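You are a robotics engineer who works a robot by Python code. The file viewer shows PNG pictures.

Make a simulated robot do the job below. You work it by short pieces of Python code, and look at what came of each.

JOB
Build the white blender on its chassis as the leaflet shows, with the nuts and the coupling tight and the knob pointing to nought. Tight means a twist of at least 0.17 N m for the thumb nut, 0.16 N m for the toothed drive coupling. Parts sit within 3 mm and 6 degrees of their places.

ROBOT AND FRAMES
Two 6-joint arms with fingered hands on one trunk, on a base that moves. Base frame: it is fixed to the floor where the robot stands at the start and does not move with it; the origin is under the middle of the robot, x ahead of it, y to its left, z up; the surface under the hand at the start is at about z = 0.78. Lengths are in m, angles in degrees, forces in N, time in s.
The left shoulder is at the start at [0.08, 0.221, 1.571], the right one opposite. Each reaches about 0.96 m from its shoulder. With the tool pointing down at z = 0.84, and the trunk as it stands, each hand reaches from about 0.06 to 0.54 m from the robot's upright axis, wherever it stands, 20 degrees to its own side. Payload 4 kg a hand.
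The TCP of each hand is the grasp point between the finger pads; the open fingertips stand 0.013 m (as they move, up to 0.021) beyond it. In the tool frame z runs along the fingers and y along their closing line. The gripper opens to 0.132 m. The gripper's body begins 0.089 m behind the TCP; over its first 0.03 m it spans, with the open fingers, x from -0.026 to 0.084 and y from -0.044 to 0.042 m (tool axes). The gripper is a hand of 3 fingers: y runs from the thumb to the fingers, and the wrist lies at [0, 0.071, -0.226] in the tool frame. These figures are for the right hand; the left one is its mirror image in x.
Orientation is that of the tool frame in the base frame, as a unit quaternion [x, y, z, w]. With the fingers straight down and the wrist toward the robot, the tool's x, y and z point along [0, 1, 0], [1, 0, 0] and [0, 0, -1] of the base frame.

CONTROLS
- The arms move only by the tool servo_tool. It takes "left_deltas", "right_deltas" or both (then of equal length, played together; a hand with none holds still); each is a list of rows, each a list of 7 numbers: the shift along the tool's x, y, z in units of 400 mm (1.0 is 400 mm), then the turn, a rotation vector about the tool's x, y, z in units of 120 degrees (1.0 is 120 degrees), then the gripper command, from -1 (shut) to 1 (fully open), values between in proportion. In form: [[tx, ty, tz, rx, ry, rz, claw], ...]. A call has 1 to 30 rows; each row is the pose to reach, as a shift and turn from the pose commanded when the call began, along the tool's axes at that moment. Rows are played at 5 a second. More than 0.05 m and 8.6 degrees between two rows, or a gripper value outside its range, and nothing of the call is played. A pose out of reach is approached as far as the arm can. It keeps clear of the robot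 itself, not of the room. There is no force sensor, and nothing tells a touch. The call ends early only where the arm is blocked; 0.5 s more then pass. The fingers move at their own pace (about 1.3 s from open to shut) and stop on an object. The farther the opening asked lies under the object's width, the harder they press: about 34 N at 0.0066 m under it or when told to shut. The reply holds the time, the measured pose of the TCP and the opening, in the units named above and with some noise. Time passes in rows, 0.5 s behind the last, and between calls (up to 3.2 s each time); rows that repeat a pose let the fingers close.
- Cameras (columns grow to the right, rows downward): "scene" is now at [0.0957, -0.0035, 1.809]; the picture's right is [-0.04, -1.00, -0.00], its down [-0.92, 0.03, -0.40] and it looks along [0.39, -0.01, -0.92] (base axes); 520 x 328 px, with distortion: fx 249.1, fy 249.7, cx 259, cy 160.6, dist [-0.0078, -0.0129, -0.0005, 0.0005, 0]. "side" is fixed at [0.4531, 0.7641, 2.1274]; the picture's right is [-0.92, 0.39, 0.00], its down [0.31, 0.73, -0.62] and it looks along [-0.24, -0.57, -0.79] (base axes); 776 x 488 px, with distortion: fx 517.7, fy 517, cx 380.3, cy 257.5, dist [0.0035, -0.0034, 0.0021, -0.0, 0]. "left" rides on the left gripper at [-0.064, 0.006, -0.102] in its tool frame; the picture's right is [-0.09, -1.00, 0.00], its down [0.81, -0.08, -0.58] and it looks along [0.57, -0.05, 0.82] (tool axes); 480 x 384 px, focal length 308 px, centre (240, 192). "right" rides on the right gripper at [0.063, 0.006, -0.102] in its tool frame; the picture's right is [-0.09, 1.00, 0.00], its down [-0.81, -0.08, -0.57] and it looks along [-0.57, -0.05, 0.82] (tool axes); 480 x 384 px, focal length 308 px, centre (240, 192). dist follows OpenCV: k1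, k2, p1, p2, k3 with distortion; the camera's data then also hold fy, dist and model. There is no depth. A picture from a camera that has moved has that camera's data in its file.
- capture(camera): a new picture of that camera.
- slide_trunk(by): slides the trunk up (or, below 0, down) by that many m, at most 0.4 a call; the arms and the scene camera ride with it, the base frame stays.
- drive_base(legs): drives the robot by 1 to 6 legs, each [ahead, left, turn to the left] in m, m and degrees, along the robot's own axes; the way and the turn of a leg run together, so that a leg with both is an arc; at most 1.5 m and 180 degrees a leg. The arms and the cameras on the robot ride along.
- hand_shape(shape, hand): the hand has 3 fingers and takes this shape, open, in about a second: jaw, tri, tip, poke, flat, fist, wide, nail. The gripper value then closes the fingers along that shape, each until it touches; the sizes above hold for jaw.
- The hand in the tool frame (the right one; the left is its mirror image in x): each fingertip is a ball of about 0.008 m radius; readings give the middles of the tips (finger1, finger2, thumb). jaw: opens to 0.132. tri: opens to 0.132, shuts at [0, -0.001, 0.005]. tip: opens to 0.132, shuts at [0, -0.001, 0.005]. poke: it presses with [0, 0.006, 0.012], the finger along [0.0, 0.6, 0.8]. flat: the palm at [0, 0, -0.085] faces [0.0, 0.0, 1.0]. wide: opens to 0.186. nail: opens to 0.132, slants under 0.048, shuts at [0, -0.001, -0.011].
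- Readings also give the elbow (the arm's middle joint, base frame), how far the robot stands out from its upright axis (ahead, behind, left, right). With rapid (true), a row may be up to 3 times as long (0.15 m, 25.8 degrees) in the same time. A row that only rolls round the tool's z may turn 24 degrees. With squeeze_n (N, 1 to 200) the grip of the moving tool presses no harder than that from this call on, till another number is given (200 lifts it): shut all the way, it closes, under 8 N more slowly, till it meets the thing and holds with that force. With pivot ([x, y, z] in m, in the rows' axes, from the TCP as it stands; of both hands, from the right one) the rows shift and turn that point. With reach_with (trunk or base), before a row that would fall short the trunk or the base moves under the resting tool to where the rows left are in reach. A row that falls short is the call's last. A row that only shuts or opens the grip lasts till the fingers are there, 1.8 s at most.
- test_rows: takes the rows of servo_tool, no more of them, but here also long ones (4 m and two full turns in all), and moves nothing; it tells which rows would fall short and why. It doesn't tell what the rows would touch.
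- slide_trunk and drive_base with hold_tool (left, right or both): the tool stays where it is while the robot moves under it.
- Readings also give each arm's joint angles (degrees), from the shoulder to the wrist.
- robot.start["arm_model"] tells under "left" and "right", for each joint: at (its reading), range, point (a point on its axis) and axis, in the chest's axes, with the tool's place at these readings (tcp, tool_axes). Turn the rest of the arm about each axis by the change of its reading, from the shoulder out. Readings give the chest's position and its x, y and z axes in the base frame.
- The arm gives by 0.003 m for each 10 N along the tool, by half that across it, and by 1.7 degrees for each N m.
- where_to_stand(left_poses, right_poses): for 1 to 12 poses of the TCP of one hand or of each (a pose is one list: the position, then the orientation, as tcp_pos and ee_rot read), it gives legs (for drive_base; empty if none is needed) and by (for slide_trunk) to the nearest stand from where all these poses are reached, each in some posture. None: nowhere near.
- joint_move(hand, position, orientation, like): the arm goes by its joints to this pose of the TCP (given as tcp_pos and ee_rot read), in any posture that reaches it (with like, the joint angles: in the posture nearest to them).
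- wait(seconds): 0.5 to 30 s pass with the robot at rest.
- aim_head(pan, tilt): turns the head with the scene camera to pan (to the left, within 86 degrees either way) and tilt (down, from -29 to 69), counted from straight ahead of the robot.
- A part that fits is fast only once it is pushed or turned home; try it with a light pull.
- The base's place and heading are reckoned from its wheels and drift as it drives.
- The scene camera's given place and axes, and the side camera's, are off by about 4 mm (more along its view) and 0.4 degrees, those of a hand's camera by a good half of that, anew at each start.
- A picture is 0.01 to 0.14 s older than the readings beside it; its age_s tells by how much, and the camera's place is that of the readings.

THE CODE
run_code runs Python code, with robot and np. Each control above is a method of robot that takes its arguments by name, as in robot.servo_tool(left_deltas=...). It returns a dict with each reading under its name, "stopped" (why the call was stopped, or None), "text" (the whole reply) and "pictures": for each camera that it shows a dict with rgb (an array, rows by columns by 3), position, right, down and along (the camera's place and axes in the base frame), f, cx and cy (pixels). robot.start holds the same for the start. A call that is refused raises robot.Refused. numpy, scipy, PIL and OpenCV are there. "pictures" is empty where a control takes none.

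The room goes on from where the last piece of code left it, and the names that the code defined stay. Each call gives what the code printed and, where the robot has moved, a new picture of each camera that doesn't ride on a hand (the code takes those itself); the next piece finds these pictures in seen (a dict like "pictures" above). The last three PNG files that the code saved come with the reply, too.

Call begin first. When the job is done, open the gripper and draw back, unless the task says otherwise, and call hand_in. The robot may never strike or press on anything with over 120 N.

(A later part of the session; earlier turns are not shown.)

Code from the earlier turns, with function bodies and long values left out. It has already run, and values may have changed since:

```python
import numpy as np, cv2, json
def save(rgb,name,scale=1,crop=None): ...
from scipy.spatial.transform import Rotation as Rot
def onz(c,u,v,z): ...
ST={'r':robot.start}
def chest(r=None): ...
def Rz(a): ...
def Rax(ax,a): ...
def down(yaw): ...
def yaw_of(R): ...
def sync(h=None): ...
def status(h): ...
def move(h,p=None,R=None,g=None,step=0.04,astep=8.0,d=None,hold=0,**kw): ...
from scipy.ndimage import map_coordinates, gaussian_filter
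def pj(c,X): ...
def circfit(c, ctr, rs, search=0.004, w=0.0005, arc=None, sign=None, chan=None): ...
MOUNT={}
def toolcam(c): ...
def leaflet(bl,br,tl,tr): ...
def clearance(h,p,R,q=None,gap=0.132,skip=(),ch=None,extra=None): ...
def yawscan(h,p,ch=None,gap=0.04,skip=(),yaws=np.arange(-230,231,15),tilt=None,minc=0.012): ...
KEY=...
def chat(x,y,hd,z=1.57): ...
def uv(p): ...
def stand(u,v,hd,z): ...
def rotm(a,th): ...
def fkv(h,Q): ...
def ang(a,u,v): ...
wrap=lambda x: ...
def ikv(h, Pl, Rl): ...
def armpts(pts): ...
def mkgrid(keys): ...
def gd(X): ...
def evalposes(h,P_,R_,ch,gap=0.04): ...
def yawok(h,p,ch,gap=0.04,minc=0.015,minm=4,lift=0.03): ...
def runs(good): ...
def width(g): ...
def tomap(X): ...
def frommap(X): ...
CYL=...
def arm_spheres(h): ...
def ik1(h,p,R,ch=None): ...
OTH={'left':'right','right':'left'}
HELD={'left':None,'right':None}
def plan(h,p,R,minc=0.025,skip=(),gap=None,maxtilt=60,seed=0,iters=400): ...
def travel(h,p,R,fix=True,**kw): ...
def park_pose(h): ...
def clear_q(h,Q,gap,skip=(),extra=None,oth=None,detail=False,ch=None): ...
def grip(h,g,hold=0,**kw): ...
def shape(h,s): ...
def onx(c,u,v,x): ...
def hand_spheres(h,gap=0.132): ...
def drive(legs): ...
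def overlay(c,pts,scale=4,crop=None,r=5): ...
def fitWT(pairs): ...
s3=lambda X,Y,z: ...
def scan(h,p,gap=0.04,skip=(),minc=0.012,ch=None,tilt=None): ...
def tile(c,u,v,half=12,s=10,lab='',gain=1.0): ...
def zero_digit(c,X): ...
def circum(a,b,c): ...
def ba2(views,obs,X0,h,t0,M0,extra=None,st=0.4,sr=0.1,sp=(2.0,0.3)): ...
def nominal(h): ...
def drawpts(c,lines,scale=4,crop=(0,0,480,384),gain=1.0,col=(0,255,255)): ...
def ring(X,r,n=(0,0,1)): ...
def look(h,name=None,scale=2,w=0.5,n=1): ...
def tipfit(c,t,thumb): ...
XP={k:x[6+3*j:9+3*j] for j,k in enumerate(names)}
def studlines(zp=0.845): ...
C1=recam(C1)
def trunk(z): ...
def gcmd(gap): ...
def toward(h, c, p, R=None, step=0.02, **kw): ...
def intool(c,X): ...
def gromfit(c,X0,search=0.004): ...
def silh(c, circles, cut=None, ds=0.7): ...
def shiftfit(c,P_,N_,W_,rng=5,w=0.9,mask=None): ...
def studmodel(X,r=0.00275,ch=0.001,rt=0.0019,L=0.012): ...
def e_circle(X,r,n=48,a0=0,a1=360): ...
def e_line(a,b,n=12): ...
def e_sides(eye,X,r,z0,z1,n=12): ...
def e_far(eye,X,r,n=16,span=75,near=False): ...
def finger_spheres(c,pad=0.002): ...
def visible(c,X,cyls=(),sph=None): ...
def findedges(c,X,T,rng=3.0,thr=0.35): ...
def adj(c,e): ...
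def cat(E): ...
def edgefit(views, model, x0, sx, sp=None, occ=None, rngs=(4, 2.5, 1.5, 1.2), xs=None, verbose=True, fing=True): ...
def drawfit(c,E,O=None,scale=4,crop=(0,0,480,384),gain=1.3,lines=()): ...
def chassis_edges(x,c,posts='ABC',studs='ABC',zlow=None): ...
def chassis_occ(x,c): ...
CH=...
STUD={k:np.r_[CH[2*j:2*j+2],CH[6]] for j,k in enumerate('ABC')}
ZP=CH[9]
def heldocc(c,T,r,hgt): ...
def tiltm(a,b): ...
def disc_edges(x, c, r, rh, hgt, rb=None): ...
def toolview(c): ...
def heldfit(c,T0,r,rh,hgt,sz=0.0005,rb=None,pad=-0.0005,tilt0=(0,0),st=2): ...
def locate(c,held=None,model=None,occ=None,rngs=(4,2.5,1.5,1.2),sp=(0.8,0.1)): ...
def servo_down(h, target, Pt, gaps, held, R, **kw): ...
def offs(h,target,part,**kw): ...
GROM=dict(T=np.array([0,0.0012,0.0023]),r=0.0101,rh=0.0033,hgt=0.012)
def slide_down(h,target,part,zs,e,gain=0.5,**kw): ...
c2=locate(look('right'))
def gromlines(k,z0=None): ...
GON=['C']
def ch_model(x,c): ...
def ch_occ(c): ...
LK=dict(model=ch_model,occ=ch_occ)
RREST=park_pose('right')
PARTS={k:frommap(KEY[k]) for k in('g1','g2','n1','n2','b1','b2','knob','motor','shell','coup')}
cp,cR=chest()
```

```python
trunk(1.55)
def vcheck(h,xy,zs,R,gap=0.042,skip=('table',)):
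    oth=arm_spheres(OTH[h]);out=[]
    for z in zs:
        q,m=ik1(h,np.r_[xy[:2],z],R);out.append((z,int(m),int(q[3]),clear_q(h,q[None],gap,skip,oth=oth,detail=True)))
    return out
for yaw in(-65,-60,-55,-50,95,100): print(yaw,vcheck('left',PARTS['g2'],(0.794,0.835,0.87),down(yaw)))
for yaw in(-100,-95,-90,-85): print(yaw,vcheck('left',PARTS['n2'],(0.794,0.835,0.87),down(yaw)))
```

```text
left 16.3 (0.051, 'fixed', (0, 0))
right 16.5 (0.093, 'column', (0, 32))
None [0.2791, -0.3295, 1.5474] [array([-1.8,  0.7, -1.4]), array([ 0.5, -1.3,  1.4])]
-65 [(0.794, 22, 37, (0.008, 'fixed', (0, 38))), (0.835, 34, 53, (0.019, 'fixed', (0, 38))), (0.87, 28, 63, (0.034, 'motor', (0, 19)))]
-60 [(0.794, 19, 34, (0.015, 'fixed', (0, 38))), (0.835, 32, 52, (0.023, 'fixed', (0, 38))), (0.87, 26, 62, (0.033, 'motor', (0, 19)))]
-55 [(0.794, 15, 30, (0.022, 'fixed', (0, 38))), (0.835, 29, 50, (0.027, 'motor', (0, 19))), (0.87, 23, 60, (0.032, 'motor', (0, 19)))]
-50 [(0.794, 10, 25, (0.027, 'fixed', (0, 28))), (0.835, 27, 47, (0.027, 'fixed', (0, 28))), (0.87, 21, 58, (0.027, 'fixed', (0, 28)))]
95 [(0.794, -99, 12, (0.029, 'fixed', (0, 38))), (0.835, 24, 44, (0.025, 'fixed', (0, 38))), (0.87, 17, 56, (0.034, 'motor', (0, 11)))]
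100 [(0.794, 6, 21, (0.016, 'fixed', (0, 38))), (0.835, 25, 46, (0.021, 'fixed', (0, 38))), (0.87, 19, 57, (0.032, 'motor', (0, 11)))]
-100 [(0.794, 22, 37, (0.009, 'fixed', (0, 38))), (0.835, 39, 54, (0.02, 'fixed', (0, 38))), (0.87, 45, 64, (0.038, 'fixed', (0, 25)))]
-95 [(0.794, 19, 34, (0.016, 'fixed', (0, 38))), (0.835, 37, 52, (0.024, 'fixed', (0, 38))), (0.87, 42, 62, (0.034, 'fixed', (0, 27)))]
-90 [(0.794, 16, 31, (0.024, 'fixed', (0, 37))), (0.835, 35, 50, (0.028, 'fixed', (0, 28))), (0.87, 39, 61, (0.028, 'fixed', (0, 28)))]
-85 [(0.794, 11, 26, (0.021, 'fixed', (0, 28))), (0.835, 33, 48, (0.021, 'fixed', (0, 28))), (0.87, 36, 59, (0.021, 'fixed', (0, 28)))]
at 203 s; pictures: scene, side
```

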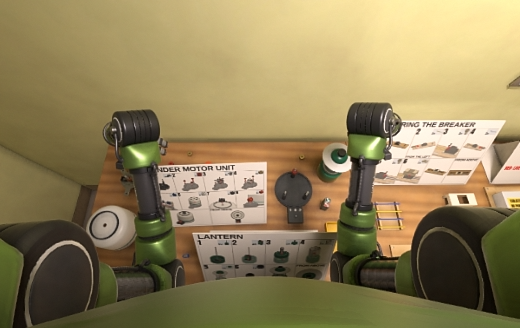

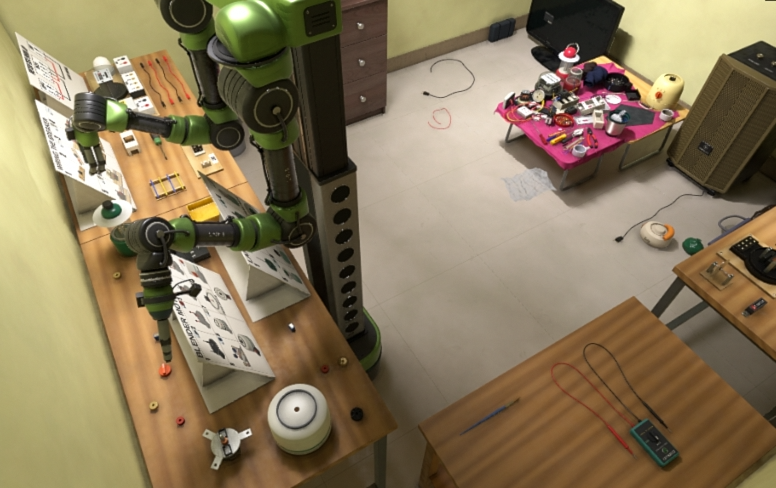

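```python
grip('left',gcmd(0.042));R=down(-53);G2=onz(C1,244,28,0.793);print(G2,PARTS['g2'])
travel('left',np.r_[G2[:2],0.835],R,fix=False)
c=look('left');X=gromfit(c,G2,0.008);print(X,intool(c,X),status('left'))
save(drawpts(c,[ring(X,0.0101),ring(X,0.0032),ring(np.r_[X[:2],0.781],0.0101)],3,(60,20,420,260),1.3),'a.png')
```

```text
[0.7333 0.1064 0.793 ] [0.7309 0.1102 0.795 ]
plan left: 10 rows, clear (0.027, 'fixed', (46, 31)) goal q [  9.  21.   0.  49. -38. -87. -63.] max tilt 15
[0.7325 0.1071 0.793 ] [ 0.0019 -0.0019  0.0422] left t=207.6 p=[0.7332 0.1043 0.8349] yaw=-53.0 err_mm=[-0.1 -2.1 -0.1] rot_err=[-0.1 -0.  -0. ] gap=0.0429 q=[9.1, 19.7, 0.0, 51.8, -37.4, -87.4, -63.8]
at 208 s; pictures: scene, side, a.png
```

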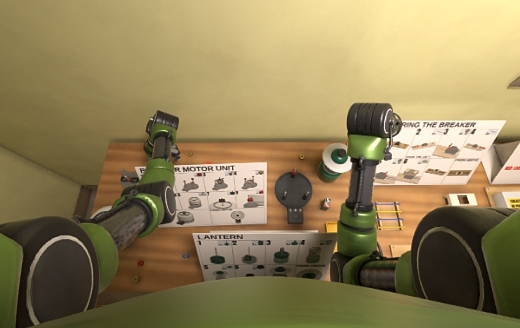

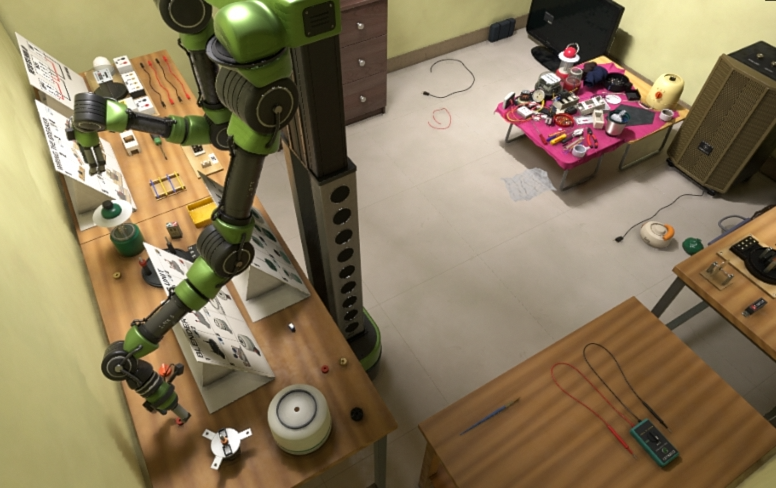

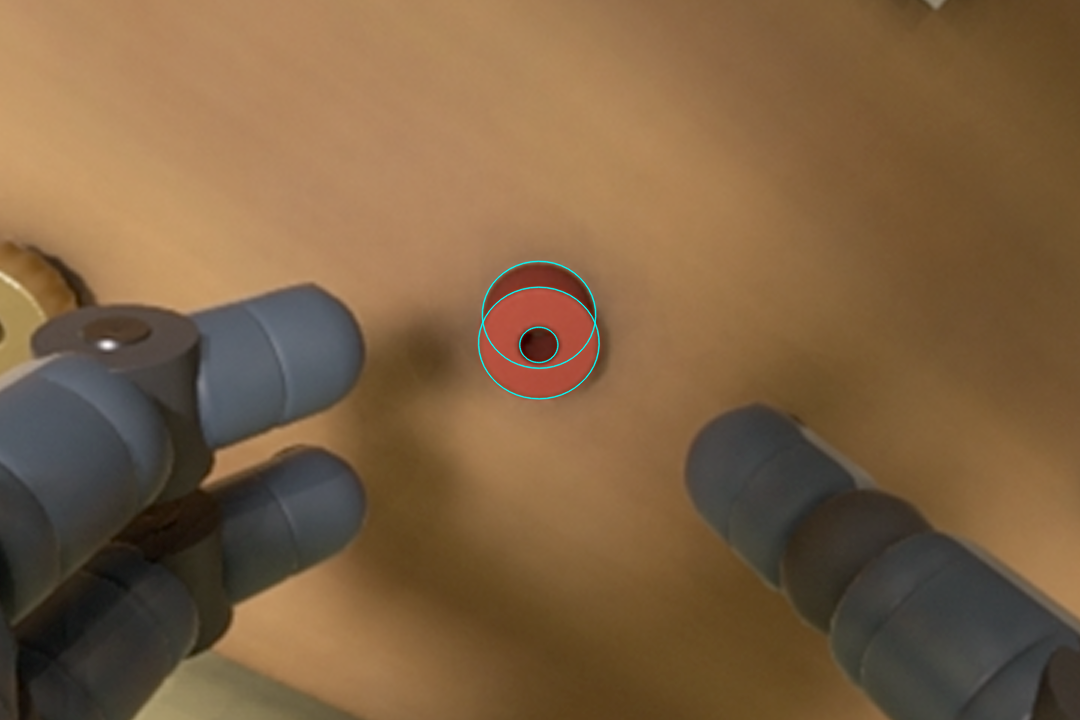

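```python
def pick_disc(h,c,X,R,part,fit,zg=0.7945,sq=10,yc=0.0015):
    toward(h,c,np.r_[X[:2],zg+0.013]-R[:,1]*yc,R);c=look(h);X=fit(c,X);print(np.round(intool(c,X)*1000,1),c['tp'])
    toward(h,c,np.r_[X[:2],zg]-R[:,1]*yc,step=0.005);c=look(h);X=fit(c,X);T=intool(c,X);print(np.round(T*1000,1),c['tp'])
    if np.linalg.norm(T[:2]-[0,yc])>0.002 or c['tp'][2]>zg+0.0012:
        toward(h,c,np.r_[X[:2],zg]-R[:,1]*yc,step=0.005);c=look(h);X=fit(c,X);T=intool(c,X);print(np.round(T*1000,1),c['tp'])
    r=grip(h,-1,hold=3,squeeze_n=sq);print('gap',r[h+'_finger_gap'])
    move(h,d=(0,0,0.03),step=0.007,verbose=False);c=look(h)
    x,im=heldfit(c,[0,yc,T[2]],part['r'],part['rh'],part['hgt'],rb=part.get('rb'));print('held',np.round(x*[1000,1000,1000,1,1],2),'gap',ST['r'][h+'_finger_gap'])
    HELD[h]=np.array([[0,0.002,0.008,0.012]]);return {**part,'T':x[:3]},im
GP,im=pick_disc('left',c,X,R,GROM,gromfit);save(im,'a.png')
```

```text
[-2.6  1.9 13.7] [0.7352 0.1112 0.8067]
[0.7 1.8 2. ] [0.7322 0.1081 0.795 ]
gap 0.0113
held [ 0.96  2.38  2.31  1.52 -0.92] gap 0.0107
at 215 s; pictures: scene, side, a.png
```

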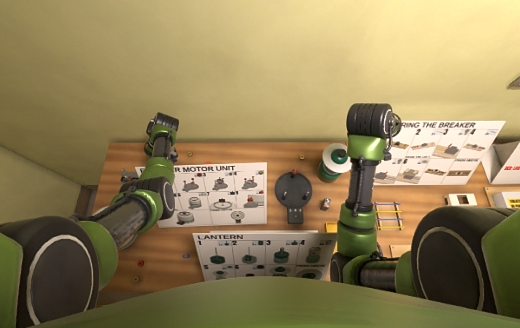

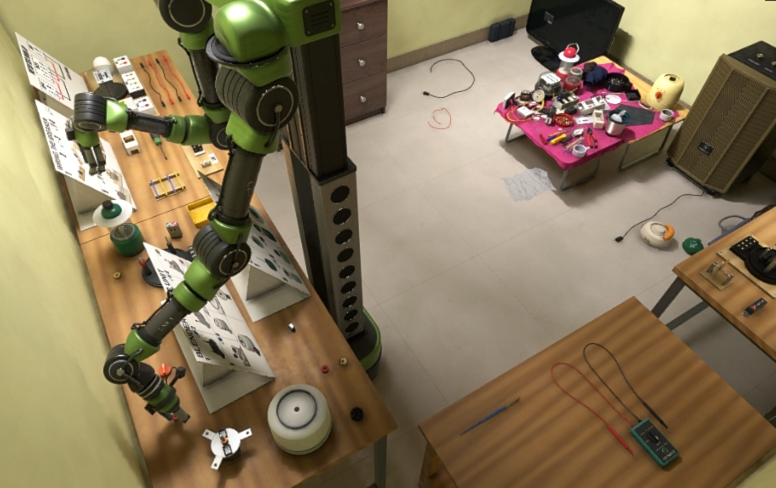

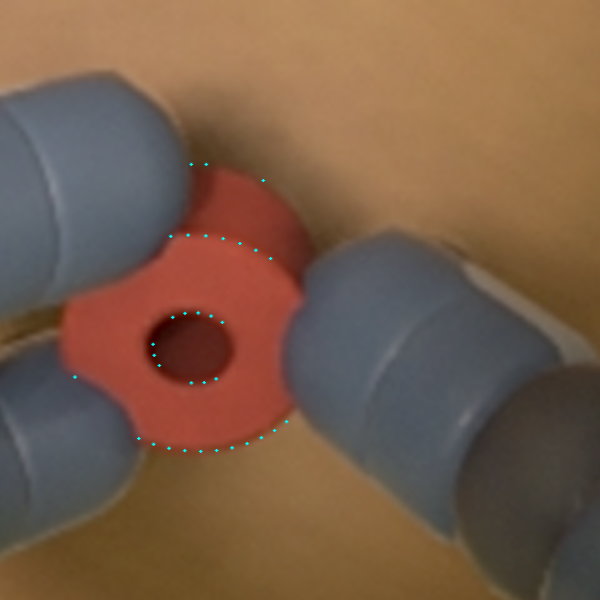

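```python
_heldfit=heldfit
def heldfit(c,T0,r,rh,hgt,init=True,**kw):
    T0=np.array(T0,float)
    if init: T0=circfit(toolcam(c),T0,[rh],search=0.003,sign=[1])[0]
    return _heldfit(c,T0,r,rh,hgt,**kw)
c=look('left',w=0);x,im=heldfit(c,GP['T'],0.0101,0.0033,0.012);print(x*[1000,1000,1000,1,1]);GP['T']=x[:3];save(im,'b.png')
move('left',d=(0,0,0.04),step=0.02,verbose=False)
for yaw in(-140,-130,-120,-110,-100): print(yaw,vcheck('left',STUD['A'],(0.856,0.89,0.915),down(yaw),0.02,('chassis',)))
R=down(-115);sync('left');pp=plan('left',STUD['A']+[0,0,0.027]-R@(GP['T']+[0,0,0.012]),R,iters=800);print(np.array([np.r_[x[0],yaw_of(x[1])] for x in pp])[::2])
```

```text
[0.8006 2.7957 1.9413 1.9362 0.4175]
-140 [(0.856, 33, 68, (0.019, 'fixed', (0, 31))), (0.89, 28, 76, (0.034, 'fixed', (0, 31))), (0.915, 24, 81, (0.036, 'arm', (0, 28)))]
-130 [(0.856, 27, 65, (0.03, 'fixed', (0, 31))), (0.89, 22, 73, (0.037, 'fixed', (0, 22))), (0.915, 19, 78, (0.036, 'fixed', (0, 21)))]
-120 [(0.856, 22, 62, (0.031, 'fixed', (0, 24))), (0.89, 17, 71, (0.032, 'fixed', (0, 22))), (0.915, 13, 76, (0.029, 'fixed', (0, 21)))]
-110 [(0.856, 17, 59, (0.031, 'fixed', (0, 24))), (0.89, 12, 68, (0.027, 'fixed', (0, 22))), (0.915, 8, 73, (0.023, 'fixed', (0, 19)))]
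-100 [(0.856, 13, 56, (0.03, 'fixed', (0, 22))), (0.89, 7, 65, (0.023, 'fixed', (0, 21))), (0.915, 3, 71, (0.018, 'fixed', (0, 19)))]
plan left: 21 rows, clear (0.021, 'chassis', (68, 32)) goal q [ -59.   12.    0.   76.  -37. -104.  -70.] max tilt 19
[[   0.7496    0.0801    0.8708  -54.9283]
 [   0.7794    0.0248    0.8841  -58.9183]
 [   0.8045   -0.0343    0.9016  -65.1966]
 [   0.8224   -0.0959    0.9209  -72.4745]
 [   0.8312   -0.1576    0.9396  -79.4464]
 [   0.8315   -0.2209    0.9587  -86.4587]
 [   0.823    -0.2848    0.978   -93.5119]
 [   0.8058   -0.3478    0.9976 -100.6068]
 [   0.7572   -0.3798    0.9788 -105.8696]
 [   0.7      -0.3861    0.9461 -110.2026]
 [   0.6445   -0.3828    0.9177 -115.    ]]
at 216 s; pictures: scene, side, b.png
```

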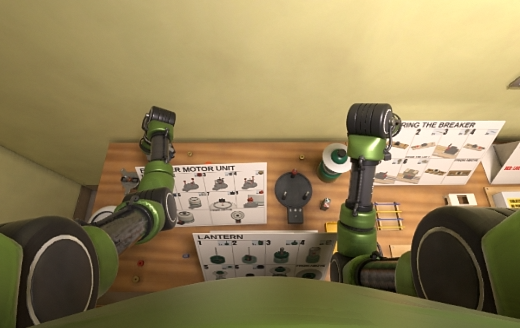

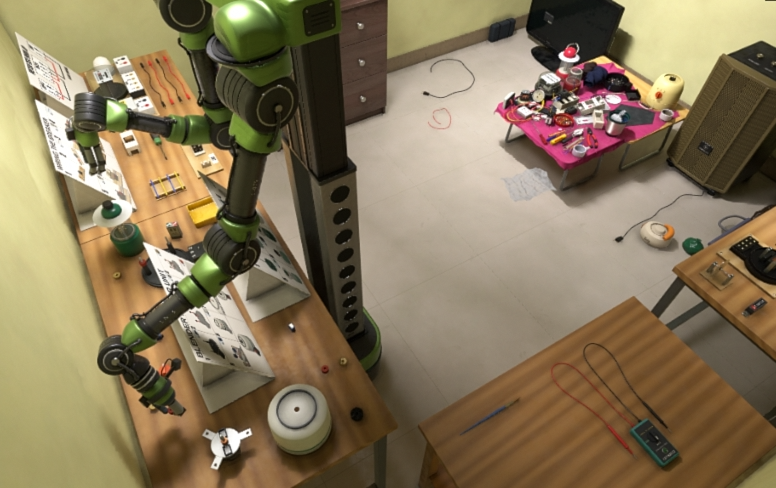

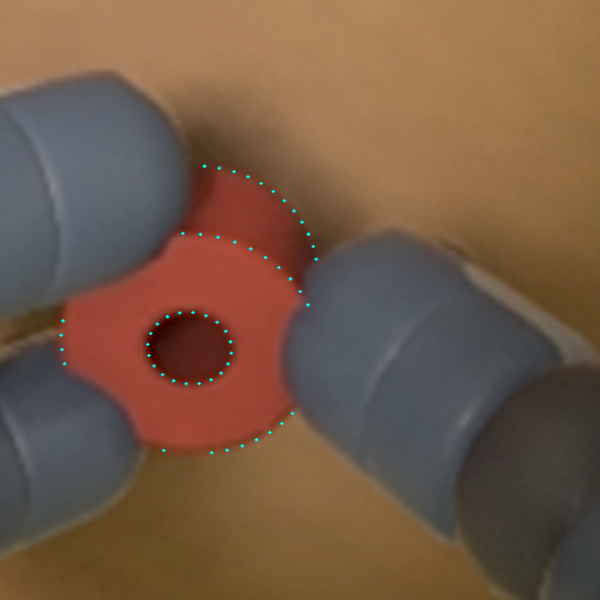

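```python
cp,cR=chest();RREST=(np.r_[(cp+Rz(8.9)@[0.38,-0.47,0])[:2],1.12],Rz(8.9-35)@Rax((0,1,0),-15)@down(115))
travel('right',*RREST,fix=False)
R=down(-125);travel('left',STUD['A']+[0,0,0.029]-R@(GP['T']+[0,0,0.012]),R,fix=False,iters=800,minc=0.028)
e,c2=offs('left',STUD['A'],GP,rngs=(10,7,4,2.5,1.5,1.2),sp=(2.5,0.2),**LK)
save(drawfit(c2,ch_model(0,c2),c2['O'],3,(0,0,480,260)),'a.png')
```

```text
plan right: 5 rows, clear (0.089, 'fixed', (23, 32)) goal q [  29.   -5.    0.  129.  -39.  -93. -117.] max tilt 15
plan left: 21 rows, clear (0.023, 'chassis', (79, 32)) goal q [-59.  10.   0.  79. -39. -99. -78.] max tilt 20
edges 176 mad px 0.19 dpose [[-0.4, 0.29, -0.69, -0.13, -0.01, -0.03]]
   offset mm [-0.11 -0.61 27.46] held [ 1.14  2.63  2.17 -0.54 -0.13] gap 0.011
at 225 s; pictures: scene, side, a.png
```

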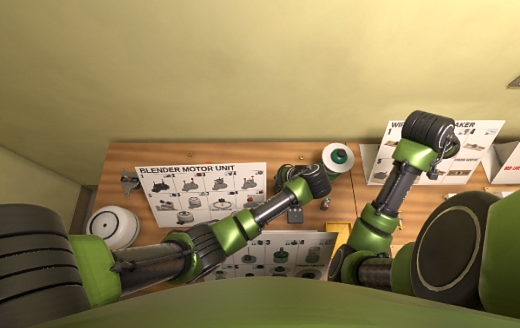

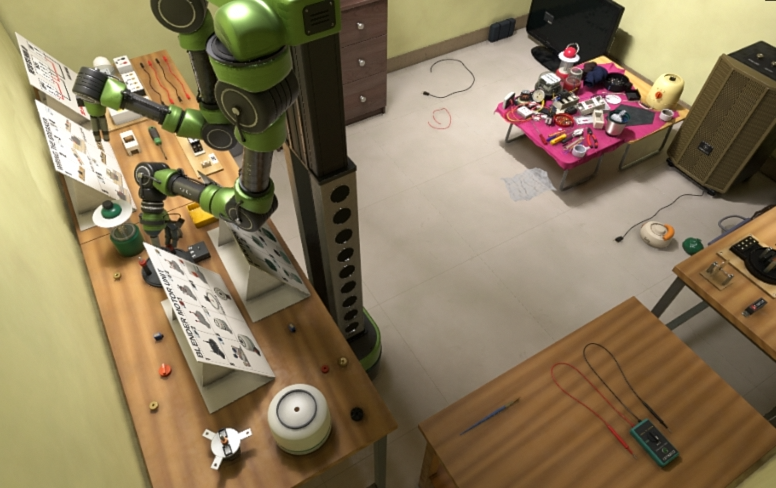

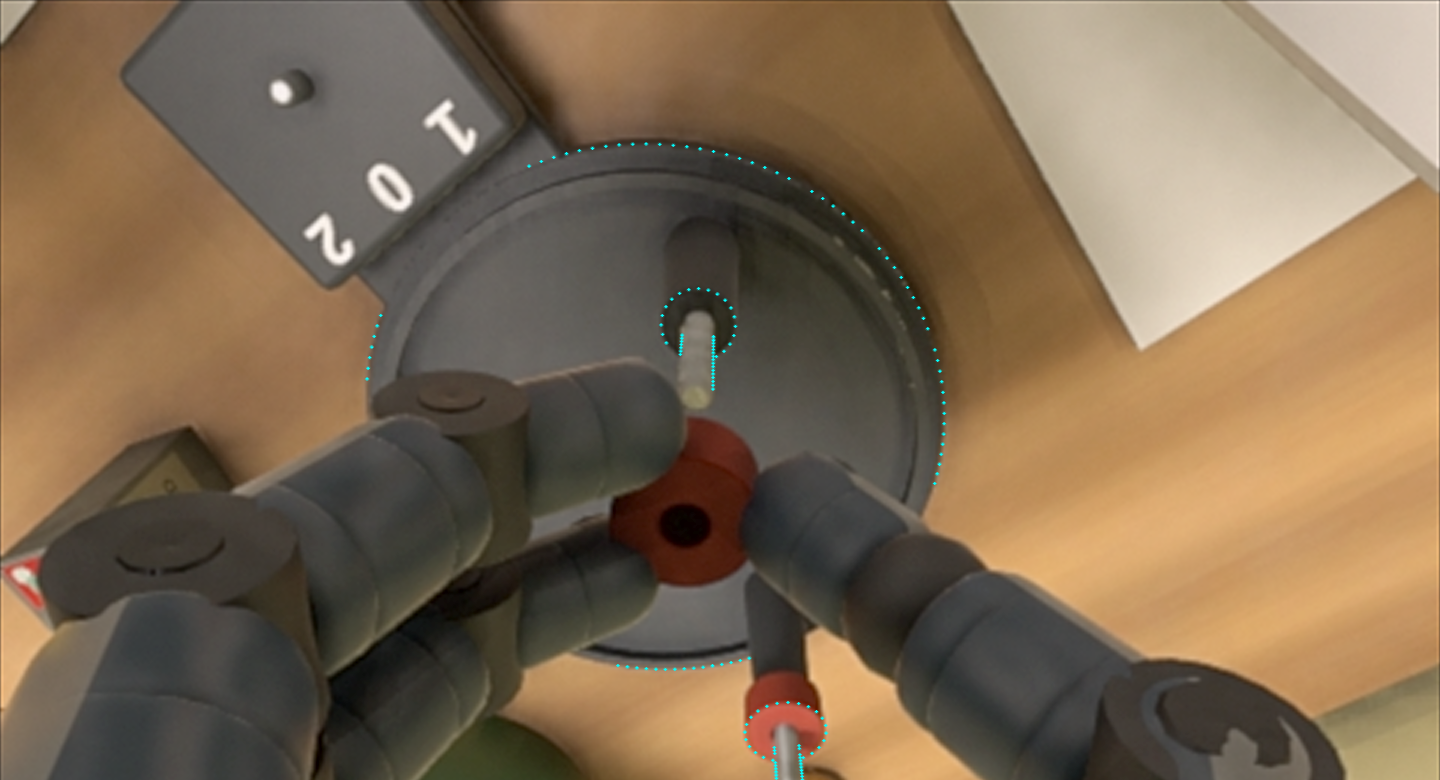

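```python
def align(h,target,part,e,gaps=(0.012,0.004),final=0.0018,tol=0.0004,n=6,**kw):
    for g in gaps:
        move(h,d=np.r_[-0.8*e[:2],g-e[2]],step=0.005,verbose=False);e,c2=offs(h,target,part,**kw)
    for i in range(n):
        if np.linalg.norm(e[:2])<tol and e[2]<final+0.001: break
        move(h,d=np.r_[-0.6*e[:2],0.7*(final-e[2])],verbose=False);e,c2=offs(h,target,part,**kw)
    return e,c2
_edgefit=edgefit
def locate(c,held=None,model=None,occ=None,rngs=(4,2.5,1.5,1.2),sp=(0.8,0.1)):
    model=model or ch_model;occ=occ or ch_occ
    _,(c2,),O,_=edgefit([c],model,[],[],sp=sp,occ=lambda x,c:occ(c)+(heldocc(c,*held) if held else []),rngs=rngs,verbose=False);c2['O']=O[0]
    q,nn,ok=O[0];r=((pj(c2,cat(model(0,c2))[0])-q)*nn).sum(1)[ok];print('[n %d mad %.2f d %s]'%(ok.sum(),np.median(np.abs(r)),np.round((c2['tp']-c['tp'])*1000,1)),end='');return c2
e,c2=align('left',STUD['A'],GP,e)
e,c2=slide_down('left',STUD['A'],GP,[-0.001,-0.004,-0.008],e)
save(c2['im'],'a.png')
```

```text
[n 155 mad 0.23 d [ 0.5 -0.6 -1.1]]   offset mm [ 1.46 -0.1  12.08] held [ 1.14  2.68  2.18 -0.31 -0.09] gap 0.011
[n 151 mad 0.21 d [-0.3  0.1 -1.2]]   offset mm [0.17 0.11 4.36] held [ 1.2   2.65  2.3  -0.38 -0.18] gap 0.011
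[n 147 mad 0.22 d [ 0.5 -0.1 -0.1]]   offset mm [1.17 0.39 1.63] held [ 1.23  2.64  2.36 -0.33 -0.22] gap 0.011
[n 151 mad 0.18 d [ 0.6 -0.5 -0.8]]   offset mm [ 0.17 -0.45  2.42] held [ 1.25  2.65  2.38 -0.22 -0.2 ] gap 0.011
[n 153 mad 0.21 d [ 0.6 -0.2 -0.8]]   offset mm [ 0.   -0.29  1.79] held [ 1.23  2.65  2.35 -0.23 -0.09] gap 0.011
[n 151 mad 0.22 d [ 0.4 -0.2 -0.3]]   offset mm [ 1.15  0.01 -0.74] held [ 1.23  2.65  2.33 -0.3  -0.26] gap 0.011
[n 145 mad 0.23 d [ 0.5 -0.3 -0.7]]   offset mm [ 0.85 -0.1  -3.17] held [ 1.47  2.48  2.27 -1.63  2.3 ] gap 0.0108
[n 144 mad 0.25 d [ 0.8 -0.6 -1.1]]   offset mm [ 0.95  0.05 -8.64] held [ 1.17  2.63  2.15 -0.68  0.75] gap 0.0117
at 235 s; pictures: scene, side, a.png
```

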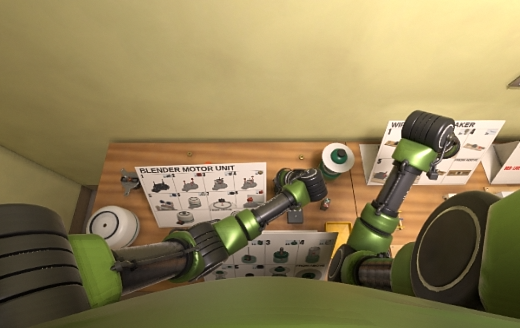

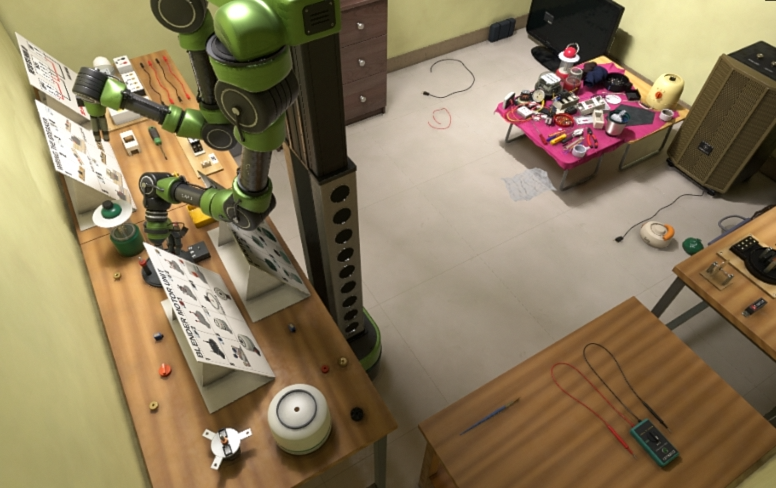

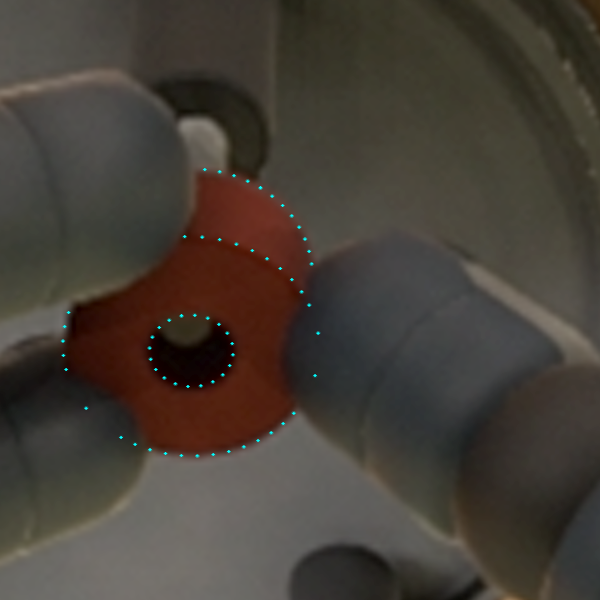

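```python
def offs(h,target,part,**kw):
    c=look(h);x,im=heldfit(c,part['T'],part['r'],part['rh'],part['hgt'],rb=part.get('rb'),init=part.get('init',True));B=x[:3]+tiltm(*x[3:])@[0,0,part['hgt']]
    c2=locate(c,(x[:3],part['r'],part['hgt']),**kw);c2['held']=x;c2['im']=im
    e=c2['tp']+c2['tR']@B-target;print(' off',np.round(e*1000,1),'held',np.round(x*[1000,1000,1000,1,1],1),ST['r'][h+'_finger_gap']);return e,c2
def seat_grommet(h,k,GP,e,c2):
    GP={**GP,'init':False,'T':c2['held'][:3]}
    e,c2=slide_down(h,STUD[k],GP,[-0.016,-0.024,-0.031,-0.0345],e,gain=0.7)
    if e[2]>-0.032: raise RuntimeError('not down')
    move(h,d=(0,0,-0.0362-e[2]),step=0.001,verbose=False);e,c2=offs(h,STUD[k],GP)
    grip(h,gcmd(0.036));move(h,d=(0,0,0.06),step=0.012);HELD[h]=None;GON.append(k)
    c2=locate(look(h));return drawfit(c2,ch_model(0,c2),c2['O'],3,(60,0,420,330),lines=sum([gromlines(k) for k in GON],[]))
save(seat_grommet('left','A',GP,e,c2),'a.png')
```

```text
[n 161 mad 0.33 d [ 1.6 -0.8 -0.5]] off [  0.8  -0.1 -14.5] held [1.6 3.  2.3 0.5 2.2] 0.0117
[n 164 mad 0.30 d [ 0.8 -1.3 -0.8]] off [  0.3  -0.4 -24. ] held [1.7 3.  2.4 0.5 0.1] 0.0118
[n 170 mad 0.33 d [ 1.2  0.  -1.8]] off [  0.8  -0.1 -31.2] held [1.4 3.1 1.9 1.1 1.1] 0.0122
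[n 126 mad 0.28 d [ 0.6 -0.8  0.9]] off [ -1.5   1.2 -31.7] held [ 1.5  3.   1.9  0.9 -0.3] 0.0122
Traceback (most recent call last):
  File "code66", line 13, in <module>
    save(seat_grommet('left','A',GP,e,c2),'a.png')
         ~~~~~~~~~~~~^^^^^^^^^^^^^^^^^^^^
  File "code66", line 9, in seat_grommet
    if e[2]>-0.032: raise RuntimeError('not down')
                    ^^^^^^^^^^^^^^^^^^^^^^^^^^^^^^
RuntimeError: not down
at 241 s; pictures: scene, side
```

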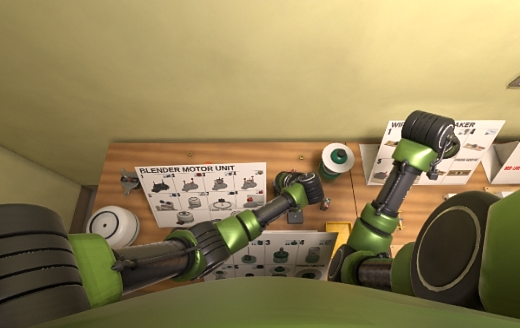

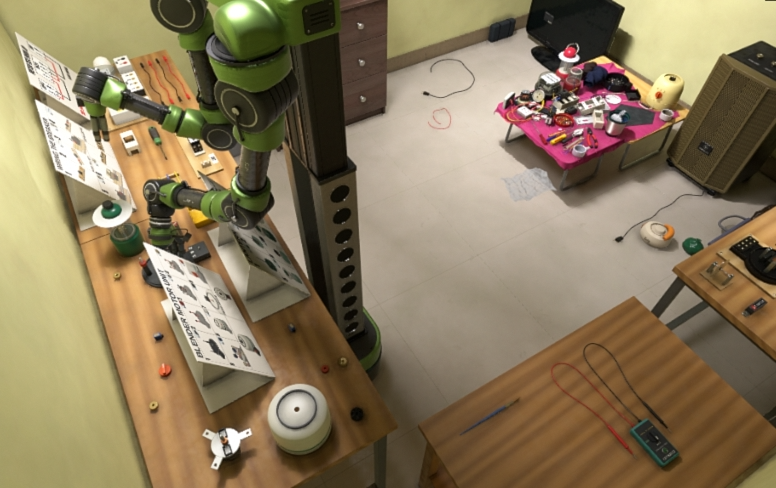

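```python
e,c2=offs('left',STUD['A'],{**GP,'init':False,'T':np.array([0.0014,0.003,0.002])});print(status('left'))
save(drawfit(c2,ch_model(0,c2),c2['O'],3,(0,0,480,330),gain=1.6),'a.png')
```

```text
[n 120 mad 0.31 d [ 0.7 -0.9  0.7]] off [ -1.4   1.1 -31.9] held [ 1.5  3.   1.9  1.2 -0.2] 0.0122
left t=242.0 p=[ 0.642  -0.3802  0.8583] yaw=-124.8 err_mm=[1.9 1.6 2.3] rot_err=[0.1 0.1 0.2] gap=0.0122 q=[-59.4, 11.5, 0.0, 67.1, -38.2, -91.3, -70.7]
at 242 s; pictures: scene, side, a.png
```

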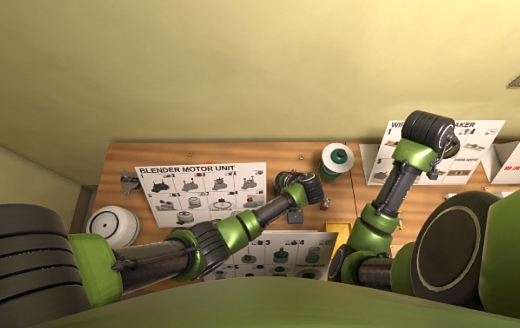

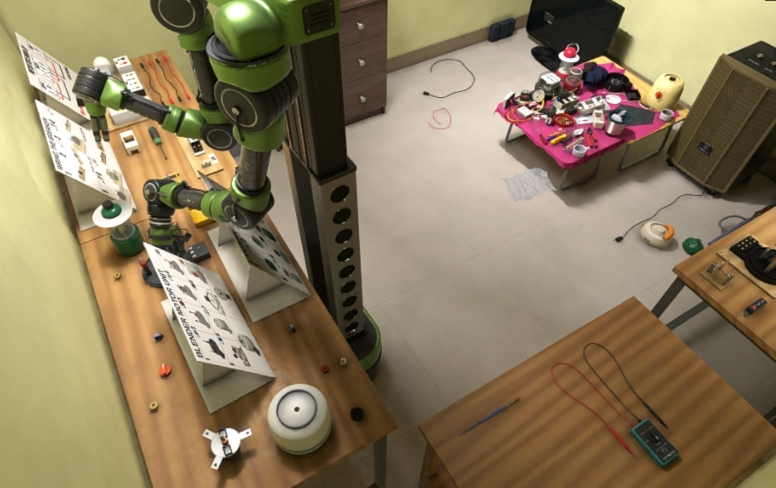

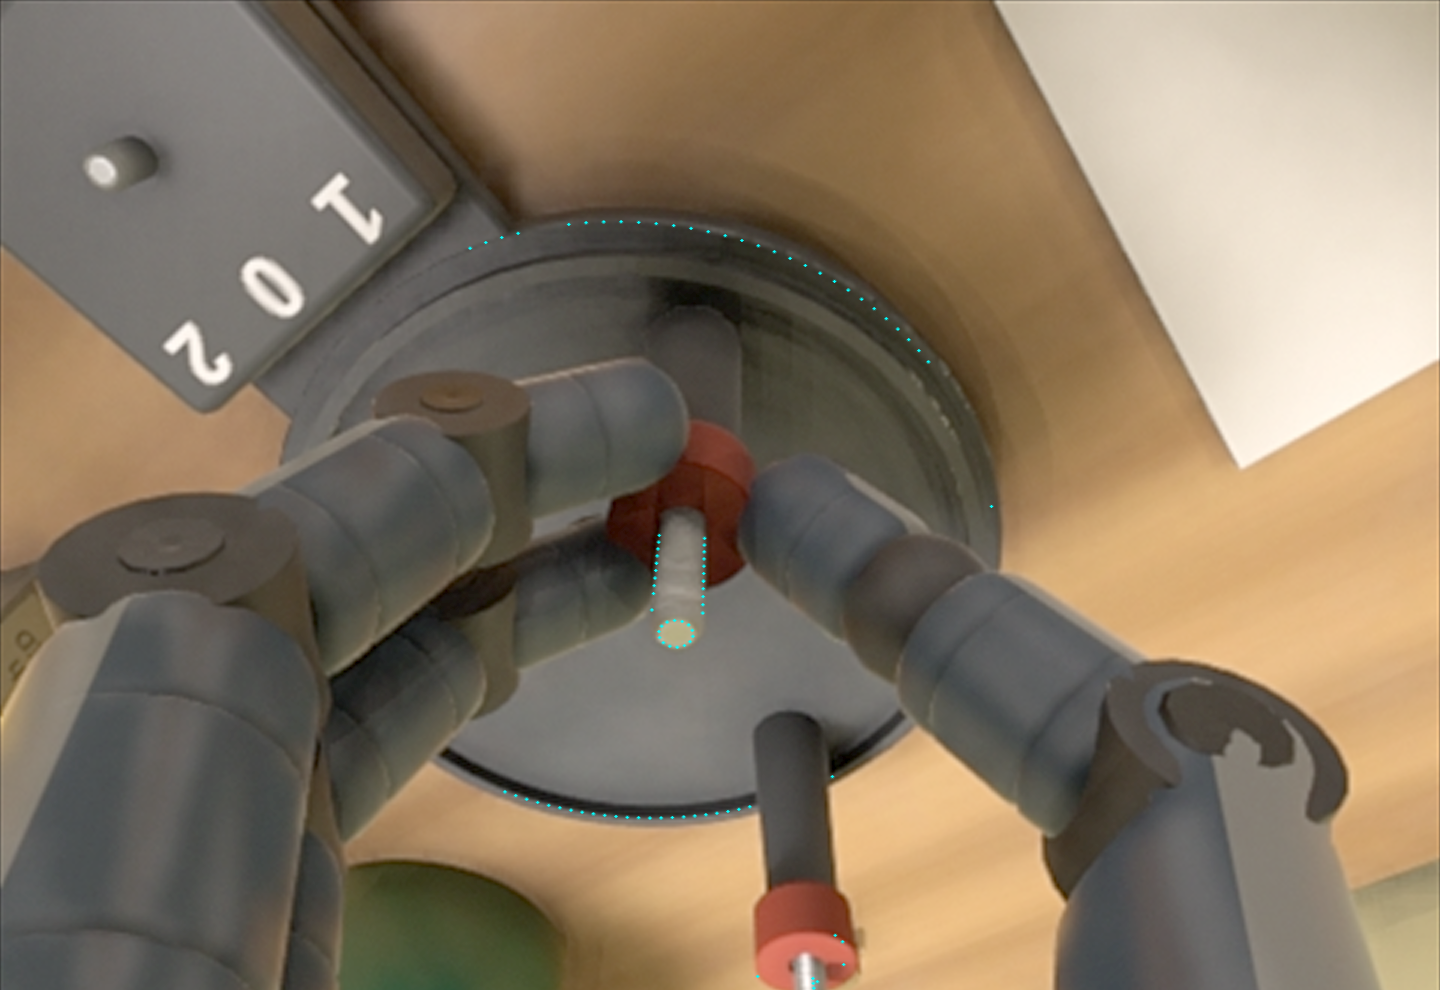

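```python
def prep(c):
    s=np.sqrt(gaussian_filter(c['rgb'].astype(float),(0.5,0.5,0))+4);m=s.mean(-1,keepdims=True);c['sm']=m*0.7+(s-m)*3;return c
_look=look
def look(*a,**k): return prep(_look(*a,**k))
grip('left',gcmd(0.036));move('left',d=(0,0,0.06),step=0.012);HELD['left']=None;GON.append('A')
c=look('left');c2=locate(c,rngs=(10,7,4,2.5,1.5,1.2),sp=(2,2,0.7,0.1,0.1,1.0));print(np.degrees(Rot.from_matrix(c2['tR']@c['tR'].T).as_rotvec()))
save(drawfit(c2,ch_model(0,c2),c2['O'],3,(0,0,480,330),lines=sum([gromlines(k) for k in GON],[])),'a.png')
```

```text
left t=244.9 p=[ 0.6412 -0.3804  0.9142] yaw=-124.8 err_mm=[ 1.1  1.4 -1.8] rot_err=[0.3 0.  0.2] gap=0.0363 q=[-59.6, 9.2, 0.0, 80.0, -38.8, -99.7, -77.2]
[n 207 mad 0.25 d [ 2.4 -1.1 -0.5]][-0.0579 -0.0832 -0.8339]
at 245 s; pictures: scene, side, a.png
```

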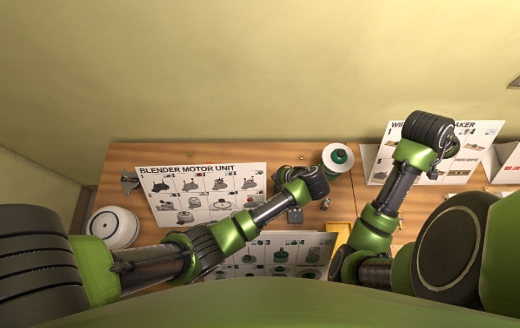

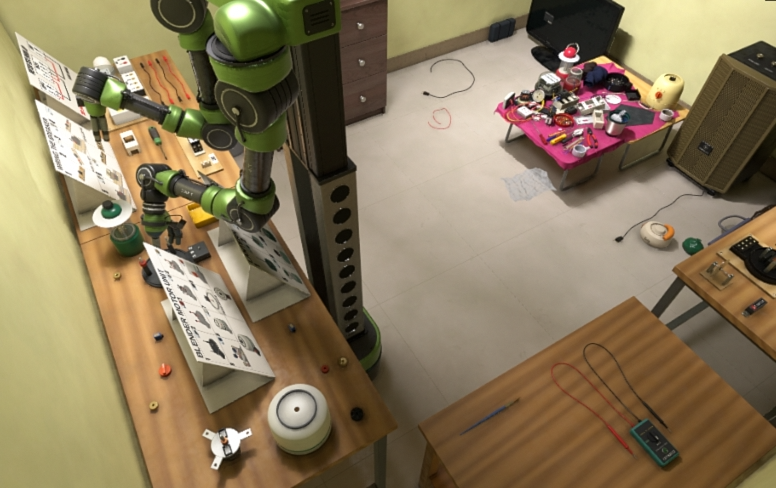

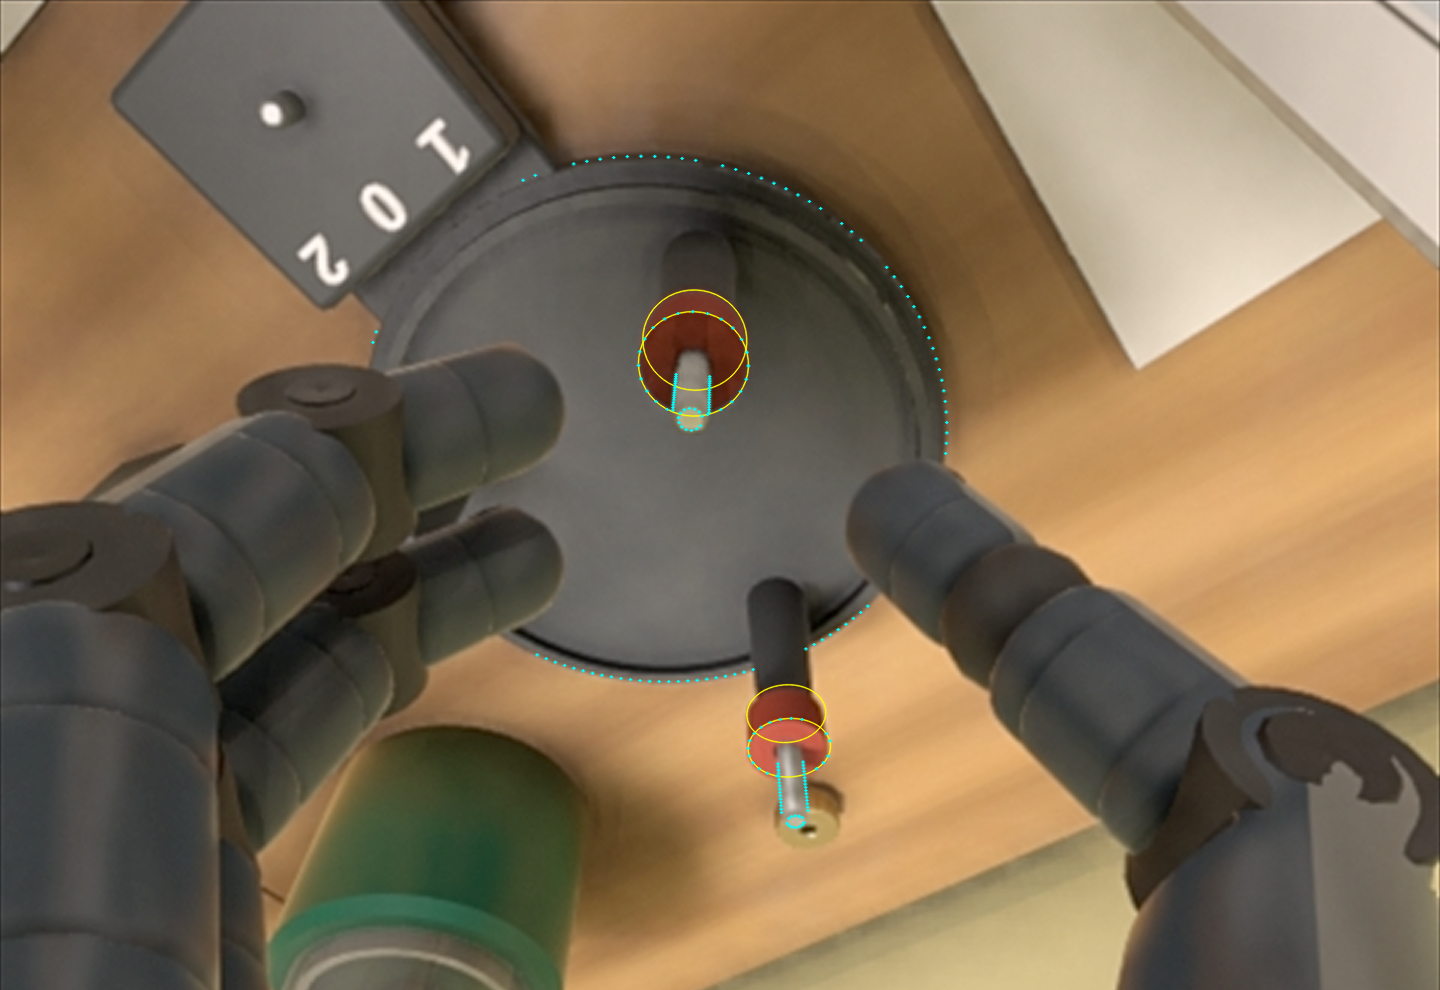

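```python
MOUNT['left']=(np.array([-0.0637,0.0047,-0.1005]),MOUNT['left'][1])
def chassis_yaw(): return np.degrees(np.arctan2(*(STUD['C'][:2]-CO[:2])[::-1]))
CO=np.r_[circum(STUD['A'],STUD['B'],STUD['C'])[0],0]
def move_chassis(dxy,dyaw):
    global CO
    Rm=Rz(dyaw);f=lambda X:Rm@(np.r_[X[:2],0]-CO)+CO+np.r_[dxy,0]
    for j in(0,2,4,10): CH[j:j+2]=f(CH[j:j+2])[:2]
    for k in STUD: STUD[k][:2]=f(STUD[k])[:2]
    for k in('K','Z'): XP[k][:2]=f(XP[k])[:2]
    CO=CO+np.r_[dxy,0];CYL['chassis']=(tuple(tomap(CO)[:2]),)+CYL['chassis'][1:];CYL['box']=(tuple(tomap(XP['K'])[:2]),)+CYL['box'][1:];print('chassis',CO[:2],'yaw %.2f'%chassis_yaw())
def update_chassis(prs,gain=1.0):
    D=[];Y=[]
    for c,c2 in prs:
        X=np.r_[CO[:2],0.85];D.append((c['tp']+c['tR']@(c2['tR'].T@(X-c2['tp']))-X)[:2]);Y.append(np.degrees(Rot.from_matrix(c['tR']@c2['tR'].T).as_rotvec()[2]))
    print('shift mm',np.round(np.array(D)*1000,1).tolist(),'yaw',np.round(Y,2));move_chassis(np.mean(D,0)*gain,np.mean(Y)*gain)
WIDE=dict(rngs=(10,7,4,2.5,1.5,1.2),sp=(2,2,0.7,0.1,0.1,1.0))
def locate(c,held=None,model=None,occ=None,rngs=(6,4,2.5,1.5,1.2),sp=(1.2,1.2,0.6,0.1,0.1,0.4)):
    model=model or ch_model;occ=occ or ch_occ
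    _,(c2,),O,_=edgefit([c],model,[],[],sp=sp,occ=lambda x,c:occ(c)+(heldocc(c,*held) if held else []),rngs=rngs,verbose=False);c2['O']=O[0];c2['raw']=c
    q,nn,ok=O[0];r=((pj(c2,cat(model(0,c2))[0])-q)*nn).sum(1)[ok];print('[n %d mad %.2f d %s %.1f]'%(ok.sum(),np.median(np.abs(r)),np.round((c2['tp']-c['tp'])*1000,1),np.degrees(Rot.from_matrix(c2['tR']@c['tR'].T).as_rotvec()[2])),end='');return c2
prs=[]
for d in((0.02,-0.02,0.0),(0.01,-0.02,0.01)):
    move('left',d=d,verbose=False);c=look('left');prs.append((c,locate(c,**WIDE)))
update_chassis(prs)
print(vcheck('left',PARTS['g1'],(0.794,0.835),down(-40)),vcheck('left',PARTS['g1'],(0.794,0.835),down(-70)),PARTS['g1'],PARTS['n1'])
grip('left',gcmd(0.042));R=down(-70);sync('left');pp=plan('left',np.r_[PARTS['g1'][:2],0.84],R,iters=1500,minc=0.028);print(np.array([np.r_[x[0],yaw_of(x[1])] for x in pp])[::3])
```

```text
[n 208 mad 0.26 d [ 1.8 -2.9  0.2] -0.8][n 134 mad 0.07 d [ 1.3 -2.4  0.9] -1.0]shift mm [[-1.5, 3.3], [-1.3, 2.6]] yaw [0.79 0.96]
chassis [ 0.6841 -0.4199] yaw 8.22
[(0.794, 42, 90, (0.015, 'column', (0, 32))), (0.835, 40, 99, (0.006, 'column', (0, 32)))] [(0.794, 38, 92, (0.019, 'column', (0, 32))), (0.835, 36, 101, (0.012, 'column', (0, 32)))] [0.3319 0.1213 0.795 ] [0.2769 0.1206 0.795 ]
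plan left: 42 rows, clear (0.013, 'column', (160, 32)) goal q [  68.  -30.    0.  103.  -32.  -42. -128.] max tilt 27
[[   0.6922   -0.4023    0.9451 -123.8561]
 [   0.7476   -0.3303    0.9812 -115.6571]
 [   0.7858   -0.2421    0.9864 -104.2506]
 [   0.8044   -0.1477    0.995   -92.8468]
 [   0.8025   -0.0517    1.0071  -81.4663]
 [   0.78      0.0413    1.0227  -70.1293]
 [   0.7356    0.1284    1.0372  -60.9246]
 [   0.6663    0.2043    1.039   -59.3101]
 [   0.5829    0.2619    1.0445  -57.3995]
 [   0.4904    0.2987    1.054   -55.3073]
 [   0.3941    0.3136    1.0678  -53.2521]
 [   0.3215    0.2888    1.0342  -57.0077]
 [   0.2994    0.2309    0.9512  -62.6506]
 [   0.321     0.1734    0.8698  -65.3064]]
at 249 s; pictures: scene, side
```

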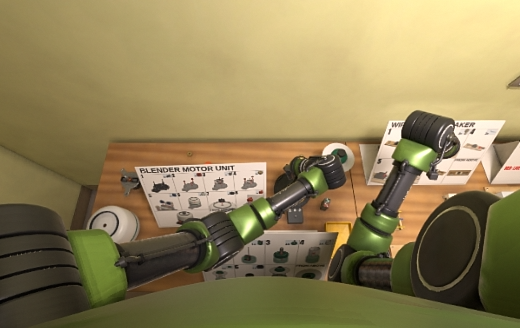

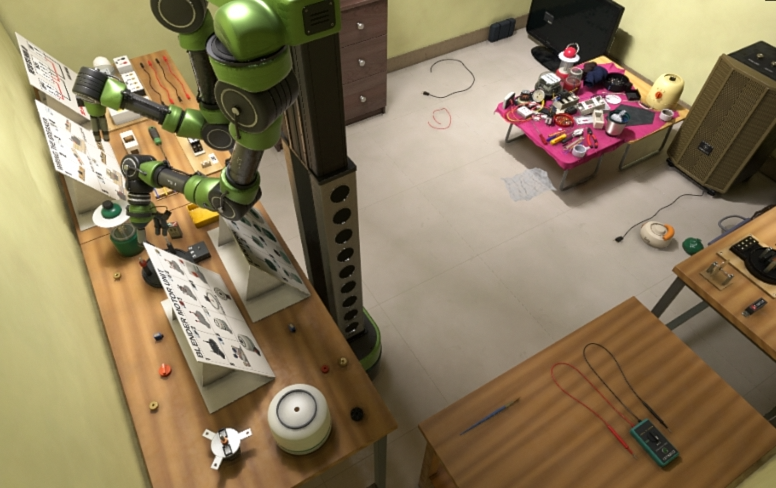

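```python
for yaw in(0,20,40,60,80): print(yaw,vcheck('left',PARTS['g1'],(0.794,0.835),down(yaw)))
for yaw in(-150,-130,-110,20,40,60,80): print('B',yaw,vcheck('left',STUD['B'],(0.856,0.915),down(yaw),0.02,('chassis',)))
```

```text
0 [(0.794, 28, 85, (0.036, 'shell', (0, 11))), (0.835, 23, 95, (0.029, 'column', (0, 32)))]
20 [(0.794, 19, 83, (0.025, 'shell', (0, 11))), (0.835, 13, 92, (0.025, 'shell', (0, 11)))]
40 [(0.794, 11, 81, (0.022, 'shell', (0, 11))), (0.835, 5, 90, (0.022, 'shell', (0, 11)))]
60 [(0.794, 7, 79, (0.022, 'shell', (0, 3))), (0.835, 0, 89, (0.022, 'shell', (0, 3)))]
80 [(0.794, 4, 78, (0.026, 'shell', (0, 3))), (0.835, -2, 88, (0.026, 'shell', (0, 3)))]
B -150 [(0.856, 38, 53, (0.028, 'batt', (0, 9))), (0.915, 30, 68, (0.026, 'arm', (0, 28)))]
B -130 [(0.856, 29, 44, (0.024, 'batt', (0, 9))), (0.915, 19, 61, (0.028, 'arm', (0, 28)))]
B -110 [(0.856, 17, 32, (0.025, 'batt', (0, 10))), (0.915, 10, 54, (0.037, 'arm', (0, 40)))]
B 20 [(0.856, 21, 36, (0.033, 'fixed', (0, 31))), (0.915, 13, 56, (0.061, 'fixed', (0, 31)))]
B 40 [(0.856, 32, 47, (0.027, 'fixed', (0, 31))), (0.915, 22, 63, (0.057, 'fixed', (0, 31)))]
B 60 [(0.856, 40, 55, (0.029, 'batt', (0, 17))), (0.915, 33, 70, (0.06, 'fixed', (0, 31)))]
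B 80 [(0.856, 47, 62, (0.027, 'batt', (0, 17))), (0.915, 45, 75, (0.066, 'batt', (0, 16)))]
at 249 s; pictures: none, as the robot has not moved
```

```python
R=down(0);travel('left',np.r_[PARTS['g1'][:2],0.837],R,fix=False,iters=1500,minc=0.028)
c=look('left');X=gromfit(c,np.r_[PARTS['g1'][:2],0.793],0.008);print(X,intool(c,X),status('left'))
save(drawpts(c,[ring(X,0.0101),ring(X,0.0032),ring(np.r_[X[:2],0.781],0.0101)],2,(0,0,480,384),1.3),'a.png')
```

```text
plan left: 52 rows, clear (0.028, 'column', (210, 32)) goal q [ 60. -19.   0.  96. -37. -92. -65.] max tilt 50
[0.3342 0.1176 0.793 ] [-0.0026  0.0044  0.0444] left t=264.2 p=[0.331  0.1194 0.837 ] yaw=0.2 err_mm=[-0.9 -1.9  0. ] rot_err=[0.1 0.1 0.2] gap=0.0409 q=[61.4, -19.6, 0.0, 95.6, -37.2, -91.7, -65.9]
at 264 s; pictures: scene, side, a.png
```

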